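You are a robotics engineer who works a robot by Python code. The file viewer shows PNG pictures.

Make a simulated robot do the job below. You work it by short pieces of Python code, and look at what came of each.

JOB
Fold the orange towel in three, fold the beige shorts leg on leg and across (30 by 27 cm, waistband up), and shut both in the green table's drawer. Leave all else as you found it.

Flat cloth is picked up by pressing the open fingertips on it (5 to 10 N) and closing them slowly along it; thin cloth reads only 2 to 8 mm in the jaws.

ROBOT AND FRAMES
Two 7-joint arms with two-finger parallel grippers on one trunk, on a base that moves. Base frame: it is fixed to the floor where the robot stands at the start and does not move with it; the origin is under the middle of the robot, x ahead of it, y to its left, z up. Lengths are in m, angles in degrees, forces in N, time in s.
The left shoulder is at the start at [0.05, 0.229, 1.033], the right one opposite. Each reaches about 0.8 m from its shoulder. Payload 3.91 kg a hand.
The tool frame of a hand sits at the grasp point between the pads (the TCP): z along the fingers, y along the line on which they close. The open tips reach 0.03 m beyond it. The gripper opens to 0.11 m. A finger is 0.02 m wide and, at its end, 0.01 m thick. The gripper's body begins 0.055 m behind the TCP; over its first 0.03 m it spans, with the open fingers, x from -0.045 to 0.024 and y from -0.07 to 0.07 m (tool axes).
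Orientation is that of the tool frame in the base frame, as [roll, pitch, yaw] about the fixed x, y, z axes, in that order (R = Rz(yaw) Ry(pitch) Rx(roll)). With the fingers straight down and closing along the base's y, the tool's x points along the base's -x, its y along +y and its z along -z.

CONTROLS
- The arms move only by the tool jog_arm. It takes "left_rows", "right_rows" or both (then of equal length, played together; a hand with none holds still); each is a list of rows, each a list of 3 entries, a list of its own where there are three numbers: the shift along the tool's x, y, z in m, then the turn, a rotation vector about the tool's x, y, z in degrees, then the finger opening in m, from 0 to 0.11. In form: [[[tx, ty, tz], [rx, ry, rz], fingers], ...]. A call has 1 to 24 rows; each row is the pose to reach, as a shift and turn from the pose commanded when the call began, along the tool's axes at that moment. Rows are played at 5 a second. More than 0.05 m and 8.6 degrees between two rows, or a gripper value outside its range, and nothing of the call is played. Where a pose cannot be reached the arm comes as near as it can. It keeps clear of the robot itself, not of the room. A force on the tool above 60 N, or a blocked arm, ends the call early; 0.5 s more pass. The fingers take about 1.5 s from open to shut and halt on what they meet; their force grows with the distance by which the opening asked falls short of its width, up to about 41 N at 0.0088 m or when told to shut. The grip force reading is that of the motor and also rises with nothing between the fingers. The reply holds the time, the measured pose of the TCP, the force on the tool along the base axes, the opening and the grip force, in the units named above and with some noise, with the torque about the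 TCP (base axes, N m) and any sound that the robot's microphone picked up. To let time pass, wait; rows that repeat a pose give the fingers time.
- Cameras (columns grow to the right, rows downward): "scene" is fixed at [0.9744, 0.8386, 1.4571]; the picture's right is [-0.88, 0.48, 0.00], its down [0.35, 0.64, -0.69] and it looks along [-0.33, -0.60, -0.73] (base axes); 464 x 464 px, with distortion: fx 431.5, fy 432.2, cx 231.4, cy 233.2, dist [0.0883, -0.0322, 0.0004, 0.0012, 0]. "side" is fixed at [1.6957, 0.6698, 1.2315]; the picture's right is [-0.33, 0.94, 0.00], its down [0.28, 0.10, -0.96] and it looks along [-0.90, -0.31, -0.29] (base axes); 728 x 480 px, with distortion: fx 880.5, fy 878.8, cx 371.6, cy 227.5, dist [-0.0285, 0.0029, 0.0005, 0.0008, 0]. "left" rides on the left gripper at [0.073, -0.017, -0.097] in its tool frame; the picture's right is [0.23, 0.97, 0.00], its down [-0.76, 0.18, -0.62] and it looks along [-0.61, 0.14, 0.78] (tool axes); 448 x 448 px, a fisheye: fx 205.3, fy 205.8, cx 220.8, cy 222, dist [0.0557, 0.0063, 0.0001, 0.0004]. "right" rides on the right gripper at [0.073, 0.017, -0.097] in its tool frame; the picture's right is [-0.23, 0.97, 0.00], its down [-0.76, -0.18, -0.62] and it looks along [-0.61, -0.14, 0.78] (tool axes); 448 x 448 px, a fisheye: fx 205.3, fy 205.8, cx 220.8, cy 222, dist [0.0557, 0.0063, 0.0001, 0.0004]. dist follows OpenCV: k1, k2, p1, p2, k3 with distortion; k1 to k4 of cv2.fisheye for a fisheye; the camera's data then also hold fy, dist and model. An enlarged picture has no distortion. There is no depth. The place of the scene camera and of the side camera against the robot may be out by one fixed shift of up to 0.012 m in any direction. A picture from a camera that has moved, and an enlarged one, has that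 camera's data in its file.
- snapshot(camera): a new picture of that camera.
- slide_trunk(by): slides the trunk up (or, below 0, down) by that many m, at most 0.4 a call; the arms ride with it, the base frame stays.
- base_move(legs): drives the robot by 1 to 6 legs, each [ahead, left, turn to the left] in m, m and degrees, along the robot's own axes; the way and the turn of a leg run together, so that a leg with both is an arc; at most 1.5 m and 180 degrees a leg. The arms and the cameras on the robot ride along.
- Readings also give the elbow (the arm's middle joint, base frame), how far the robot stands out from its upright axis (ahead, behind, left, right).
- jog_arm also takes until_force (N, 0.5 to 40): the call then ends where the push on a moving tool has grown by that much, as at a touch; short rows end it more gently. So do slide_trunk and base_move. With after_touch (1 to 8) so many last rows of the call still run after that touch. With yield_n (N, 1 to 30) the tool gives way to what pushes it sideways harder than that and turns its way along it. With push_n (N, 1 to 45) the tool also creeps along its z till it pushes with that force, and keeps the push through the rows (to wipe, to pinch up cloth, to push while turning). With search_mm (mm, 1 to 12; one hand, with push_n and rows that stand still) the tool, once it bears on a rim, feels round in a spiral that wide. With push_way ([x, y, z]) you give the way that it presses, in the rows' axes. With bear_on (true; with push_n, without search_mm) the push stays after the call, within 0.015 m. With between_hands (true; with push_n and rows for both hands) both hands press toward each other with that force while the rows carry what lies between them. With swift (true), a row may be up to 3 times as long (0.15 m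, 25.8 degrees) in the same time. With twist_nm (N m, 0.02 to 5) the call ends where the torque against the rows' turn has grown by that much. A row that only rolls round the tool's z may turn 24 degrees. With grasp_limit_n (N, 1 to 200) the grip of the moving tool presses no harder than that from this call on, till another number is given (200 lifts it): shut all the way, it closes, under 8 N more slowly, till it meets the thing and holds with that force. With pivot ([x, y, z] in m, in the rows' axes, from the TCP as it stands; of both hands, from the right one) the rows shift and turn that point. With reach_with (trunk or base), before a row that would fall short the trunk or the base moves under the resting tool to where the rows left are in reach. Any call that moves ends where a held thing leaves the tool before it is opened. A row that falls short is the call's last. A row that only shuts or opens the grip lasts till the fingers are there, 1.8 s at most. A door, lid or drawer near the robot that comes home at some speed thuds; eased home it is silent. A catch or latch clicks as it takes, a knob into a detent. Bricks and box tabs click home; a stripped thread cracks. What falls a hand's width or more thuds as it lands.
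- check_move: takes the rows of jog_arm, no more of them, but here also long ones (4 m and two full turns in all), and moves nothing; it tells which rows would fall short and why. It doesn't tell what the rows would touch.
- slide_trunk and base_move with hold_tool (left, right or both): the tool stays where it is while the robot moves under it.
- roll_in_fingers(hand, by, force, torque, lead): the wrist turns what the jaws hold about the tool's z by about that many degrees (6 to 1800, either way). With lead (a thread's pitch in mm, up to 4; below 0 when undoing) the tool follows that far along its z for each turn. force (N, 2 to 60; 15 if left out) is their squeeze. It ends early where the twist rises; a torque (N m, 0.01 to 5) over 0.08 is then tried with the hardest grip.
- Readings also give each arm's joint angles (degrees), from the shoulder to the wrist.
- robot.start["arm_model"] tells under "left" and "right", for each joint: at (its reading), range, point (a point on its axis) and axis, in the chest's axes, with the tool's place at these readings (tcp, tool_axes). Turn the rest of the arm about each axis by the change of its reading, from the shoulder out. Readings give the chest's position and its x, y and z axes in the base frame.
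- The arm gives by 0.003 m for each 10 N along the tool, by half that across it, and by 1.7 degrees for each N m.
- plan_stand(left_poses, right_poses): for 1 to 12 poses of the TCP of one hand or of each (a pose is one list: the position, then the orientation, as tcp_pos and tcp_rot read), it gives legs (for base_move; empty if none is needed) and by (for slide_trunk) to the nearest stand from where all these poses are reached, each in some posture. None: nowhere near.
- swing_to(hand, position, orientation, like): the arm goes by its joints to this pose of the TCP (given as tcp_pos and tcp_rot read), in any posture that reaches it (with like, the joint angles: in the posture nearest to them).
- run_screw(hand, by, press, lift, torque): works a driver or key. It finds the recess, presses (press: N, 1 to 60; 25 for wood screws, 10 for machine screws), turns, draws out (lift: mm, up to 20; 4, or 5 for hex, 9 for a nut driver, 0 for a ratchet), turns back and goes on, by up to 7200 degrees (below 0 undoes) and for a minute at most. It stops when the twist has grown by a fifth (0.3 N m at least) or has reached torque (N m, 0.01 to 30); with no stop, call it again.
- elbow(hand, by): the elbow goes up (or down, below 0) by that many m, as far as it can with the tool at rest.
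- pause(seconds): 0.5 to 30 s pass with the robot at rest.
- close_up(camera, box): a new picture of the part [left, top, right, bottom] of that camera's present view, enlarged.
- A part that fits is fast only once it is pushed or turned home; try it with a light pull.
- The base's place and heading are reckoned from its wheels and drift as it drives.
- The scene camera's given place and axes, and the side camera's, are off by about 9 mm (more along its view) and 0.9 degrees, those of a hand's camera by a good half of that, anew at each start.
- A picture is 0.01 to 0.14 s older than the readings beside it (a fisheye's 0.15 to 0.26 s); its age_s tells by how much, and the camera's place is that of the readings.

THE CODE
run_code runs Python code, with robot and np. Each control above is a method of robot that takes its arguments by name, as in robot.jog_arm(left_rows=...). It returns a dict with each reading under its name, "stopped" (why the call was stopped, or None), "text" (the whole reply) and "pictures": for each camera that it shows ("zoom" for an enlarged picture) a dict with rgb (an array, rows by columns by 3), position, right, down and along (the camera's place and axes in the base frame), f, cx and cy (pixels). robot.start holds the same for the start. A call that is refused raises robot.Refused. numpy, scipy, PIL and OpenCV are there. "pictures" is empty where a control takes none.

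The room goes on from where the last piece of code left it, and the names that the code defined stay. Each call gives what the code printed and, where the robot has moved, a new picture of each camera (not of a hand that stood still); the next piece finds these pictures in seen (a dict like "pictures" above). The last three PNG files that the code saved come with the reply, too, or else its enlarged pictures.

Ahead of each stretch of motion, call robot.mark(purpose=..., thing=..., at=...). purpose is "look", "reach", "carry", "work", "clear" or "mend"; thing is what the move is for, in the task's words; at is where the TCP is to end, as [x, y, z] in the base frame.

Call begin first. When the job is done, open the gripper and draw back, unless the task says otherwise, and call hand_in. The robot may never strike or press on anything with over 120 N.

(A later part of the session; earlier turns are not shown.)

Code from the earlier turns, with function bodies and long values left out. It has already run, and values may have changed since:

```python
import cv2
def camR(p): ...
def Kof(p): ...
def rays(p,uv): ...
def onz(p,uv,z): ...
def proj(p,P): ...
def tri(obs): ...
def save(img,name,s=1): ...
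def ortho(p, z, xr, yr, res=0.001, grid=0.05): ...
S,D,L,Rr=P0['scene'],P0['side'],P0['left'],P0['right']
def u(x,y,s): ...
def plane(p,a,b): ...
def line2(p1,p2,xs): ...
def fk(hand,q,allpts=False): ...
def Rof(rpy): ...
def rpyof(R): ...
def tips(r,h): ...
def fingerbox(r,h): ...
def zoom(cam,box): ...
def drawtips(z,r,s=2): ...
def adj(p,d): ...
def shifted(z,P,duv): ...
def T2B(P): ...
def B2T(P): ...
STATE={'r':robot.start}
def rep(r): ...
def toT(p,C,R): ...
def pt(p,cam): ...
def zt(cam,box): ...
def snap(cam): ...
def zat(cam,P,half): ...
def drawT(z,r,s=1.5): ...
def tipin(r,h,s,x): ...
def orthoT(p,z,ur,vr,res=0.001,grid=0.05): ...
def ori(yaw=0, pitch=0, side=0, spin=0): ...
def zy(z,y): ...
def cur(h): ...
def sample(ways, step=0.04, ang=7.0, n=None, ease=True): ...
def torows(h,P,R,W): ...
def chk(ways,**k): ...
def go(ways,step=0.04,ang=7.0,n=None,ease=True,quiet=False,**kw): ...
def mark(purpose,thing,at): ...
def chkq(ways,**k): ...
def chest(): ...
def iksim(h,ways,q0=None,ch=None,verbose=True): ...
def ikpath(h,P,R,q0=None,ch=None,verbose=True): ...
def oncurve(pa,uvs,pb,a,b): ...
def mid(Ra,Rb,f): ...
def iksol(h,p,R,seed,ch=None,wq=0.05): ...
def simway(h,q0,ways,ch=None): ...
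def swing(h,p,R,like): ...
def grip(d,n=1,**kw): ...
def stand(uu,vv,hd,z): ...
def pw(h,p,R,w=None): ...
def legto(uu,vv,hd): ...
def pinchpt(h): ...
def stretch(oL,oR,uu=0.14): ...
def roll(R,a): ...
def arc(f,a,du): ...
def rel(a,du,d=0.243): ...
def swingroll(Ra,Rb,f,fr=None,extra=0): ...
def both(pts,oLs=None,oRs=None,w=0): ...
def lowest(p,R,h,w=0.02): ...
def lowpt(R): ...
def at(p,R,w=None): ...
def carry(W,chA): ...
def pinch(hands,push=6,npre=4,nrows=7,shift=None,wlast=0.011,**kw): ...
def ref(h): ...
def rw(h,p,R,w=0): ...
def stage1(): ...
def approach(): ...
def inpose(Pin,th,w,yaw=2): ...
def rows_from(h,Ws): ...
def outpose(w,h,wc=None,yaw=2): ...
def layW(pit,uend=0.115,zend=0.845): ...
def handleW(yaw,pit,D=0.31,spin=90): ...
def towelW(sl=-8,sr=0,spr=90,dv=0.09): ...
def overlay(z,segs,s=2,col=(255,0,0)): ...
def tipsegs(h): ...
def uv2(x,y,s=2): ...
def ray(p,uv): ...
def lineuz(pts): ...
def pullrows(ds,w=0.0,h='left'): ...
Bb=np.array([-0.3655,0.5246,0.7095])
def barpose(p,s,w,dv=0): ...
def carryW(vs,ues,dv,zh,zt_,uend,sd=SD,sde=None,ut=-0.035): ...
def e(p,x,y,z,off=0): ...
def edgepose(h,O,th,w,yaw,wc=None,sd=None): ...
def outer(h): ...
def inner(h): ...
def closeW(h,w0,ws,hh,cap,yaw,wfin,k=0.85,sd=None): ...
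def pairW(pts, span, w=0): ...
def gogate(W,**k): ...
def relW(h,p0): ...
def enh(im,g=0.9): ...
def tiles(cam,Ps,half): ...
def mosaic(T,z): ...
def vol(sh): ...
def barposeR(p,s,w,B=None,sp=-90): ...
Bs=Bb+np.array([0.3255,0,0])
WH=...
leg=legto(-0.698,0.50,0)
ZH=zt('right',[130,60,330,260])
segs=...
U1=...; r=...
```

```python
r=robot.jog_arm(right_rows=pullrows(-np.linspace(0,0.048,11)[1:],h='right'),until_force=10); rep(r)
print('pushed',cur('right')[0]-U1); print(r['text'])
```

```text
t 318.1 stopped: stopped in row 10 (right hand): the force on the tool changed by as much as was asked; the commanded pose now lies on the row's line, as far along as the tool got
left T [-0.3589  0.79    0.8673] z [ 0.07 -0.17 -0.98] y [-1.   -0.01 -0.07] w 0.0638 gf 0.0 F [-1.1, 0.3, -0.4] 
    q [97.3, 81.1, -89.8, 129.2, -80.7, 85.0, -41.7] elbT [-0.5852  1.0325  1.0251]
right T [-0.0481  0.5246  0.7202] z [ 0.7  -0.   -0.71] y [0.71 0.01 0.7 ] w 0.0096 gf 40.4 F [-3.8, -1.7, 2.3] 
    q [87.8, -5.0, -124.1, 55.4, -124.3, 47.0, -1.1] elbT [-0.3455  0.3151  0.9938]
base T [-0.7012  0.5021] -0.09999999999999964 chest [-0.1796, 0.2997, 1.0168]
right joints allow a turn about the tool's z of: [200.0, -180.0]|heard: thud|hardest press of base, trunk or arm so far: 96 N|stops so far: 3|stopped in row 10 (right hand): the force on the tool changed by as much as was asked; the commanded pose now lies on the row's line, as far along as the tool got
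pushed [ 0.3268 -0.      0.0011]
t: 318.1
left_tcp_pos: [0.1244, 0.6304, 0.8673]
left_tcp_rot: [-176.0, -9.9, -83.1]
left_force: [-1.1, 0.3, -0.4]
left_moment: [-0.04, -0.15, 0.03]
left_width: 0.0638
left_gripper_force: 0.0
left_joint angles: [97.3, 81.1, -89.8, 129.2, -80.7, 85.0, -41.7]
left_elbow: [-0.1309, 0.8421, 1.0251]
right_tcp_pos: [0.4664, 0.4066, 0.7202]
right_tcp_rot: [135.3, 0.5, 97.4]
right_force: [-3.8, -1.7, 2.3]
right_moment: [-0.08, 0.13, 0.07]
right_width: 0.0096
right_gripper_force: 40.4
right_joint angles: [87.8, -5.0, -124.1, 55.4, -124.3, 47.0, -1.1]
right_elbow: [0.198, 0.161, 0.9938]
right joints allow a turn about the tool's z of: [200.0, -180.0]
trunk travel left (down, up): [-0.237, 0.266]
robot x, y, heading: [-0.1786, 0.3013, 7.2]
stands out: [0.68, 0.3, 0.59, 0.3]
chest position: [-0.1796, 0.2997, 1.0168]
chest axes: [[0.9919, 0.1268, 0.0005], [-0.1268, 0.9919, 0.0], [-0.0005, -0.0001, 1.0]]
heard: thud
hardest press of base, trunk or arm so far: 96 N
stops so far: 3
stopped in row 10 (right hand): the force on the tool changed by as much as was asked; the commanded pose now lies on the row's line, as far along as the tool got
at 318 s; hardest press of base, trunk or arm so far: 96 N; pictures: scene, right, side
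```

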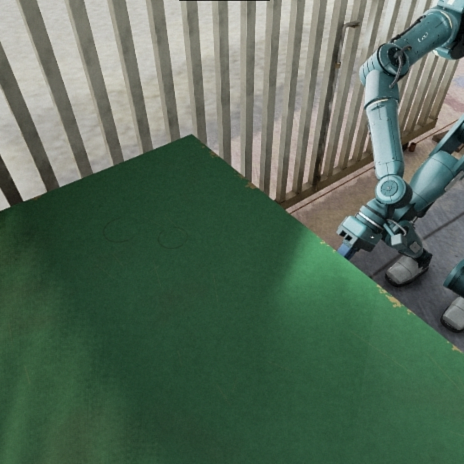

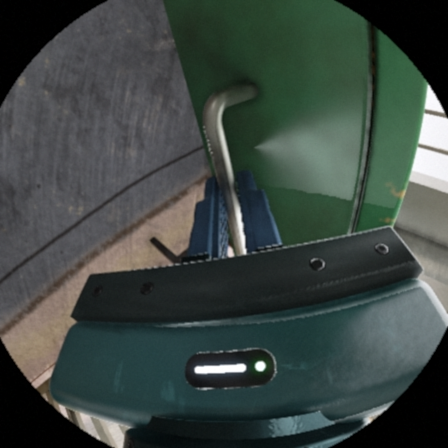

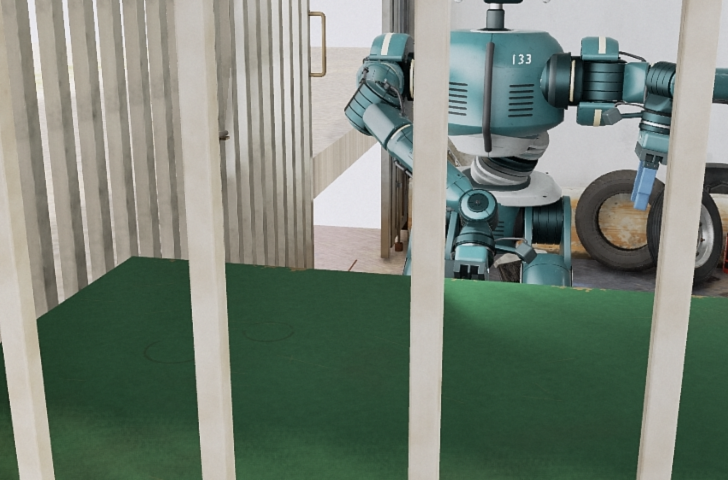

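```python
mark('clear','drawer',[-0.24,0.45,0.85])
r=grip({'right':0.028})
p0,R0=cur('right')
W={'right':[(p0-R0[:,2]*0.05,R0,0.034),(np.array([-0.16,0.50,0.81]),ori(0,38,0,-90),0.05),(np.array([-0.24,0.45,0.85]),ori(0,30,0,-90),0.065)]}
r=gogate(W,step=0.03)
ZH=zt('right',[150,20,448,318])
segs=[(Bs+[0,-0.056,0],Bs+[0,0.064,0]),([-0.003,0.3,0.775],[-0.003,0.8,0.775]),([-0.003,0.3,0.645],[-0.003,0.8,0.645])]
save(overlay(ZH,segs),'r0.png')
save(np.hstack([cv2.resize(S['rgb'],None,fx=1.5,fy=1.5),cv2.resize(snap('scene')['rgb'],None,fx=1.5,fy=1.5)]),'s0.png')
save(np.hstack([snap('left')['rgb'],snap('right')['rgb']]),'h.png',1.6)
```

```text
t 319.3 stopped: None
left T [-0.3587  0.7898  0.8671] z [ 0.07 -0.17 -0.98] y [-1.   -0.01 -0.07] w 0.0638 gf 0.0 F [-1.3, 0.5, -0.3] 
    q [97.3, 81.1, -89.8, 129.2, -80.7, 85.0, -41.7] elbT [-0.5852  1.0325  1.0251]
right T [-0.0481  0.5244  0.7203] z [ 0.7  -0.   -0.71] y [0.71 0.01 0.7 ] w 0.0276 gf 0.1 F [0.1, -0.2, -0.3] 
    q [87.8, -5.0, -124.1, 55.5, -124.4, 47.1, -1.1] elbT [-0.3455  0.3151  0.9938]
base T [-0.7016  0.5019] -0.09999999999999964 chest [-0.1796, 0.2996, 1.0168]
right joints allow a turn about the tool's z of: [200.0, -180.0]|hardest press of base, trunk or arm so far: 96 N|stops so far: 3
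8 every row is in reach
t 321.7 stopped: None
left T [-0.3588  0.7898  0.8671] z [ 0.07 -0.17 -0.98] y [-1.   -0.   -0.07] w 0.0638 gf 0.0 F [-1.0, 0.2, -0.3] 
    q [97.2, 81.1, -89.9, 129.2, -80.8, 84.9, -41.7] elbT [-0.5852  1.0325  1.0261]
right T [-0.2411  0.4482  0.8483] z [ 0.51  0.01 -0.86] y [ 0.86 -0.01  0.51] w 0.0636 gf 0.1 F [0.3, -0.2, 0.0] 
    q [113.6, 21.8, -115.9, 115.1, -109.0, 67.2, 8.9] elbT [-0.3789  0.1733  1.1268]
base T [-0.7016  0.5019] -0.09999999999999964 chest [-0.1797, 0.2997, 1.0174]
right joints allow a turn about the tool's z of: [200.0, -190.0]|hardest press of base, trunk or arm so far: 96 N|stops so far: 3
at 322 s; hardest press of base, trunk or arm so far: 96 N; pictures: scene, right, side, r0.png, s0.png, h.png
```

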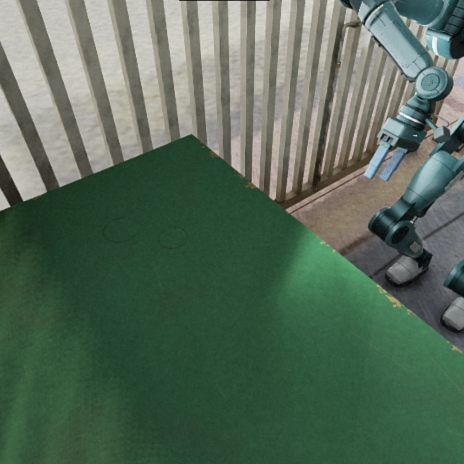

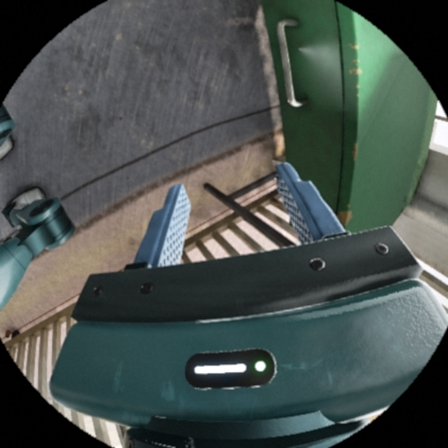

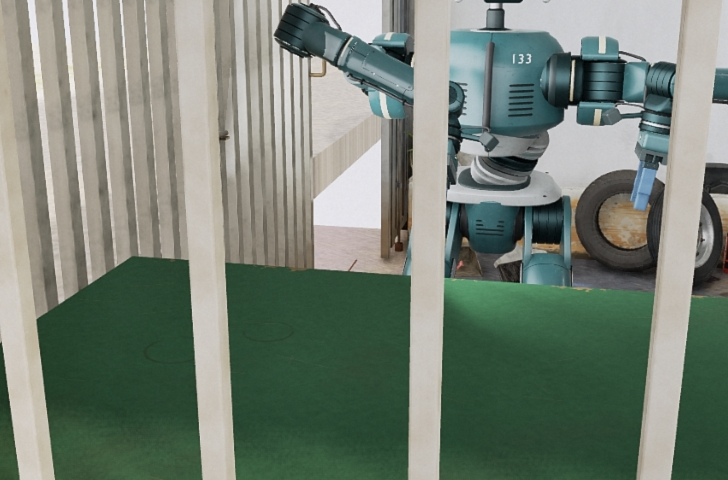

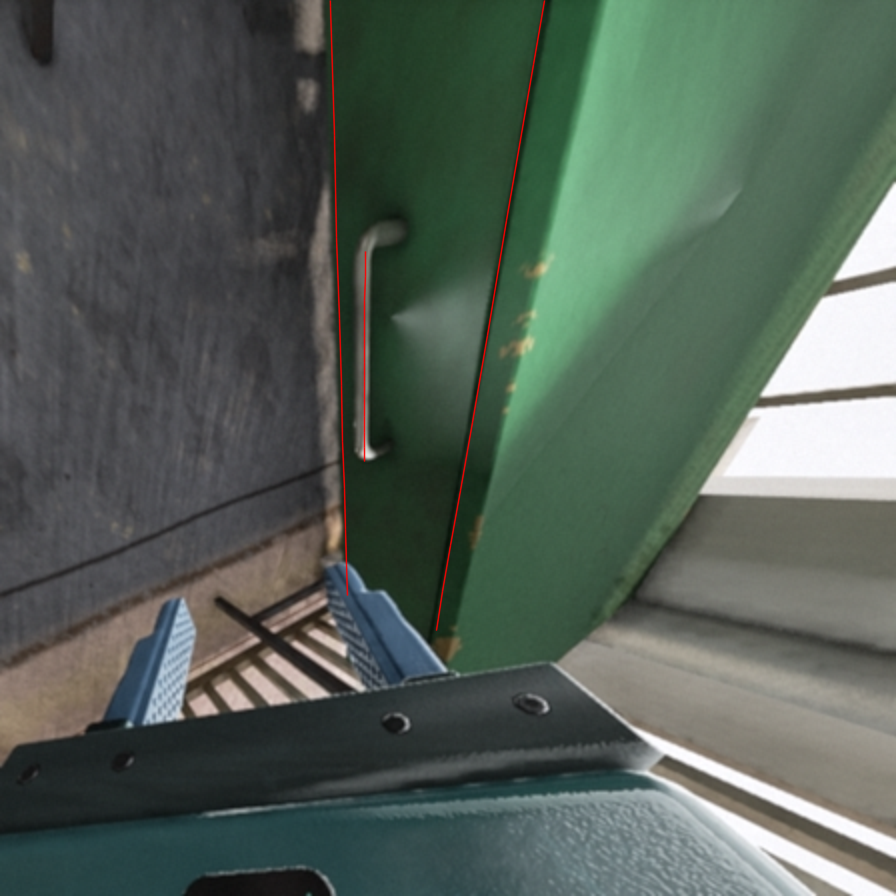

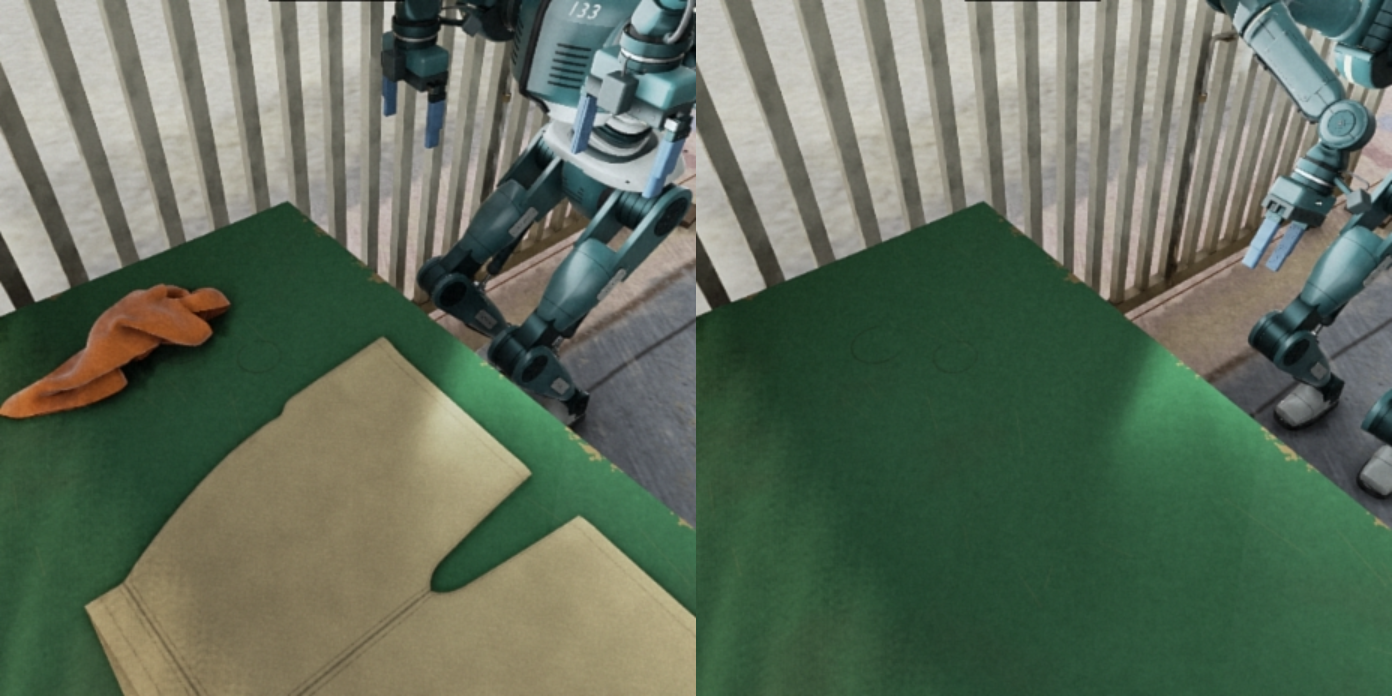

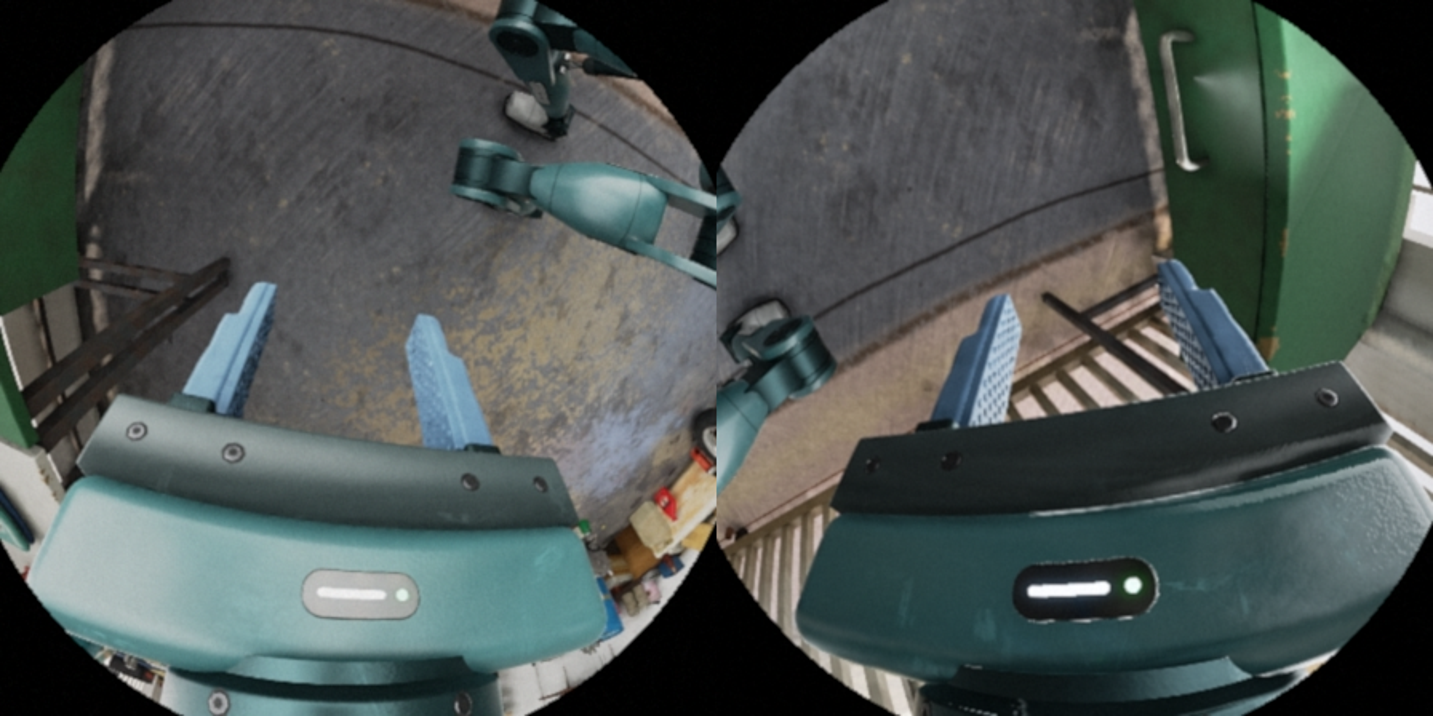

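Request:
hand_in()

```text
Handed in.
```

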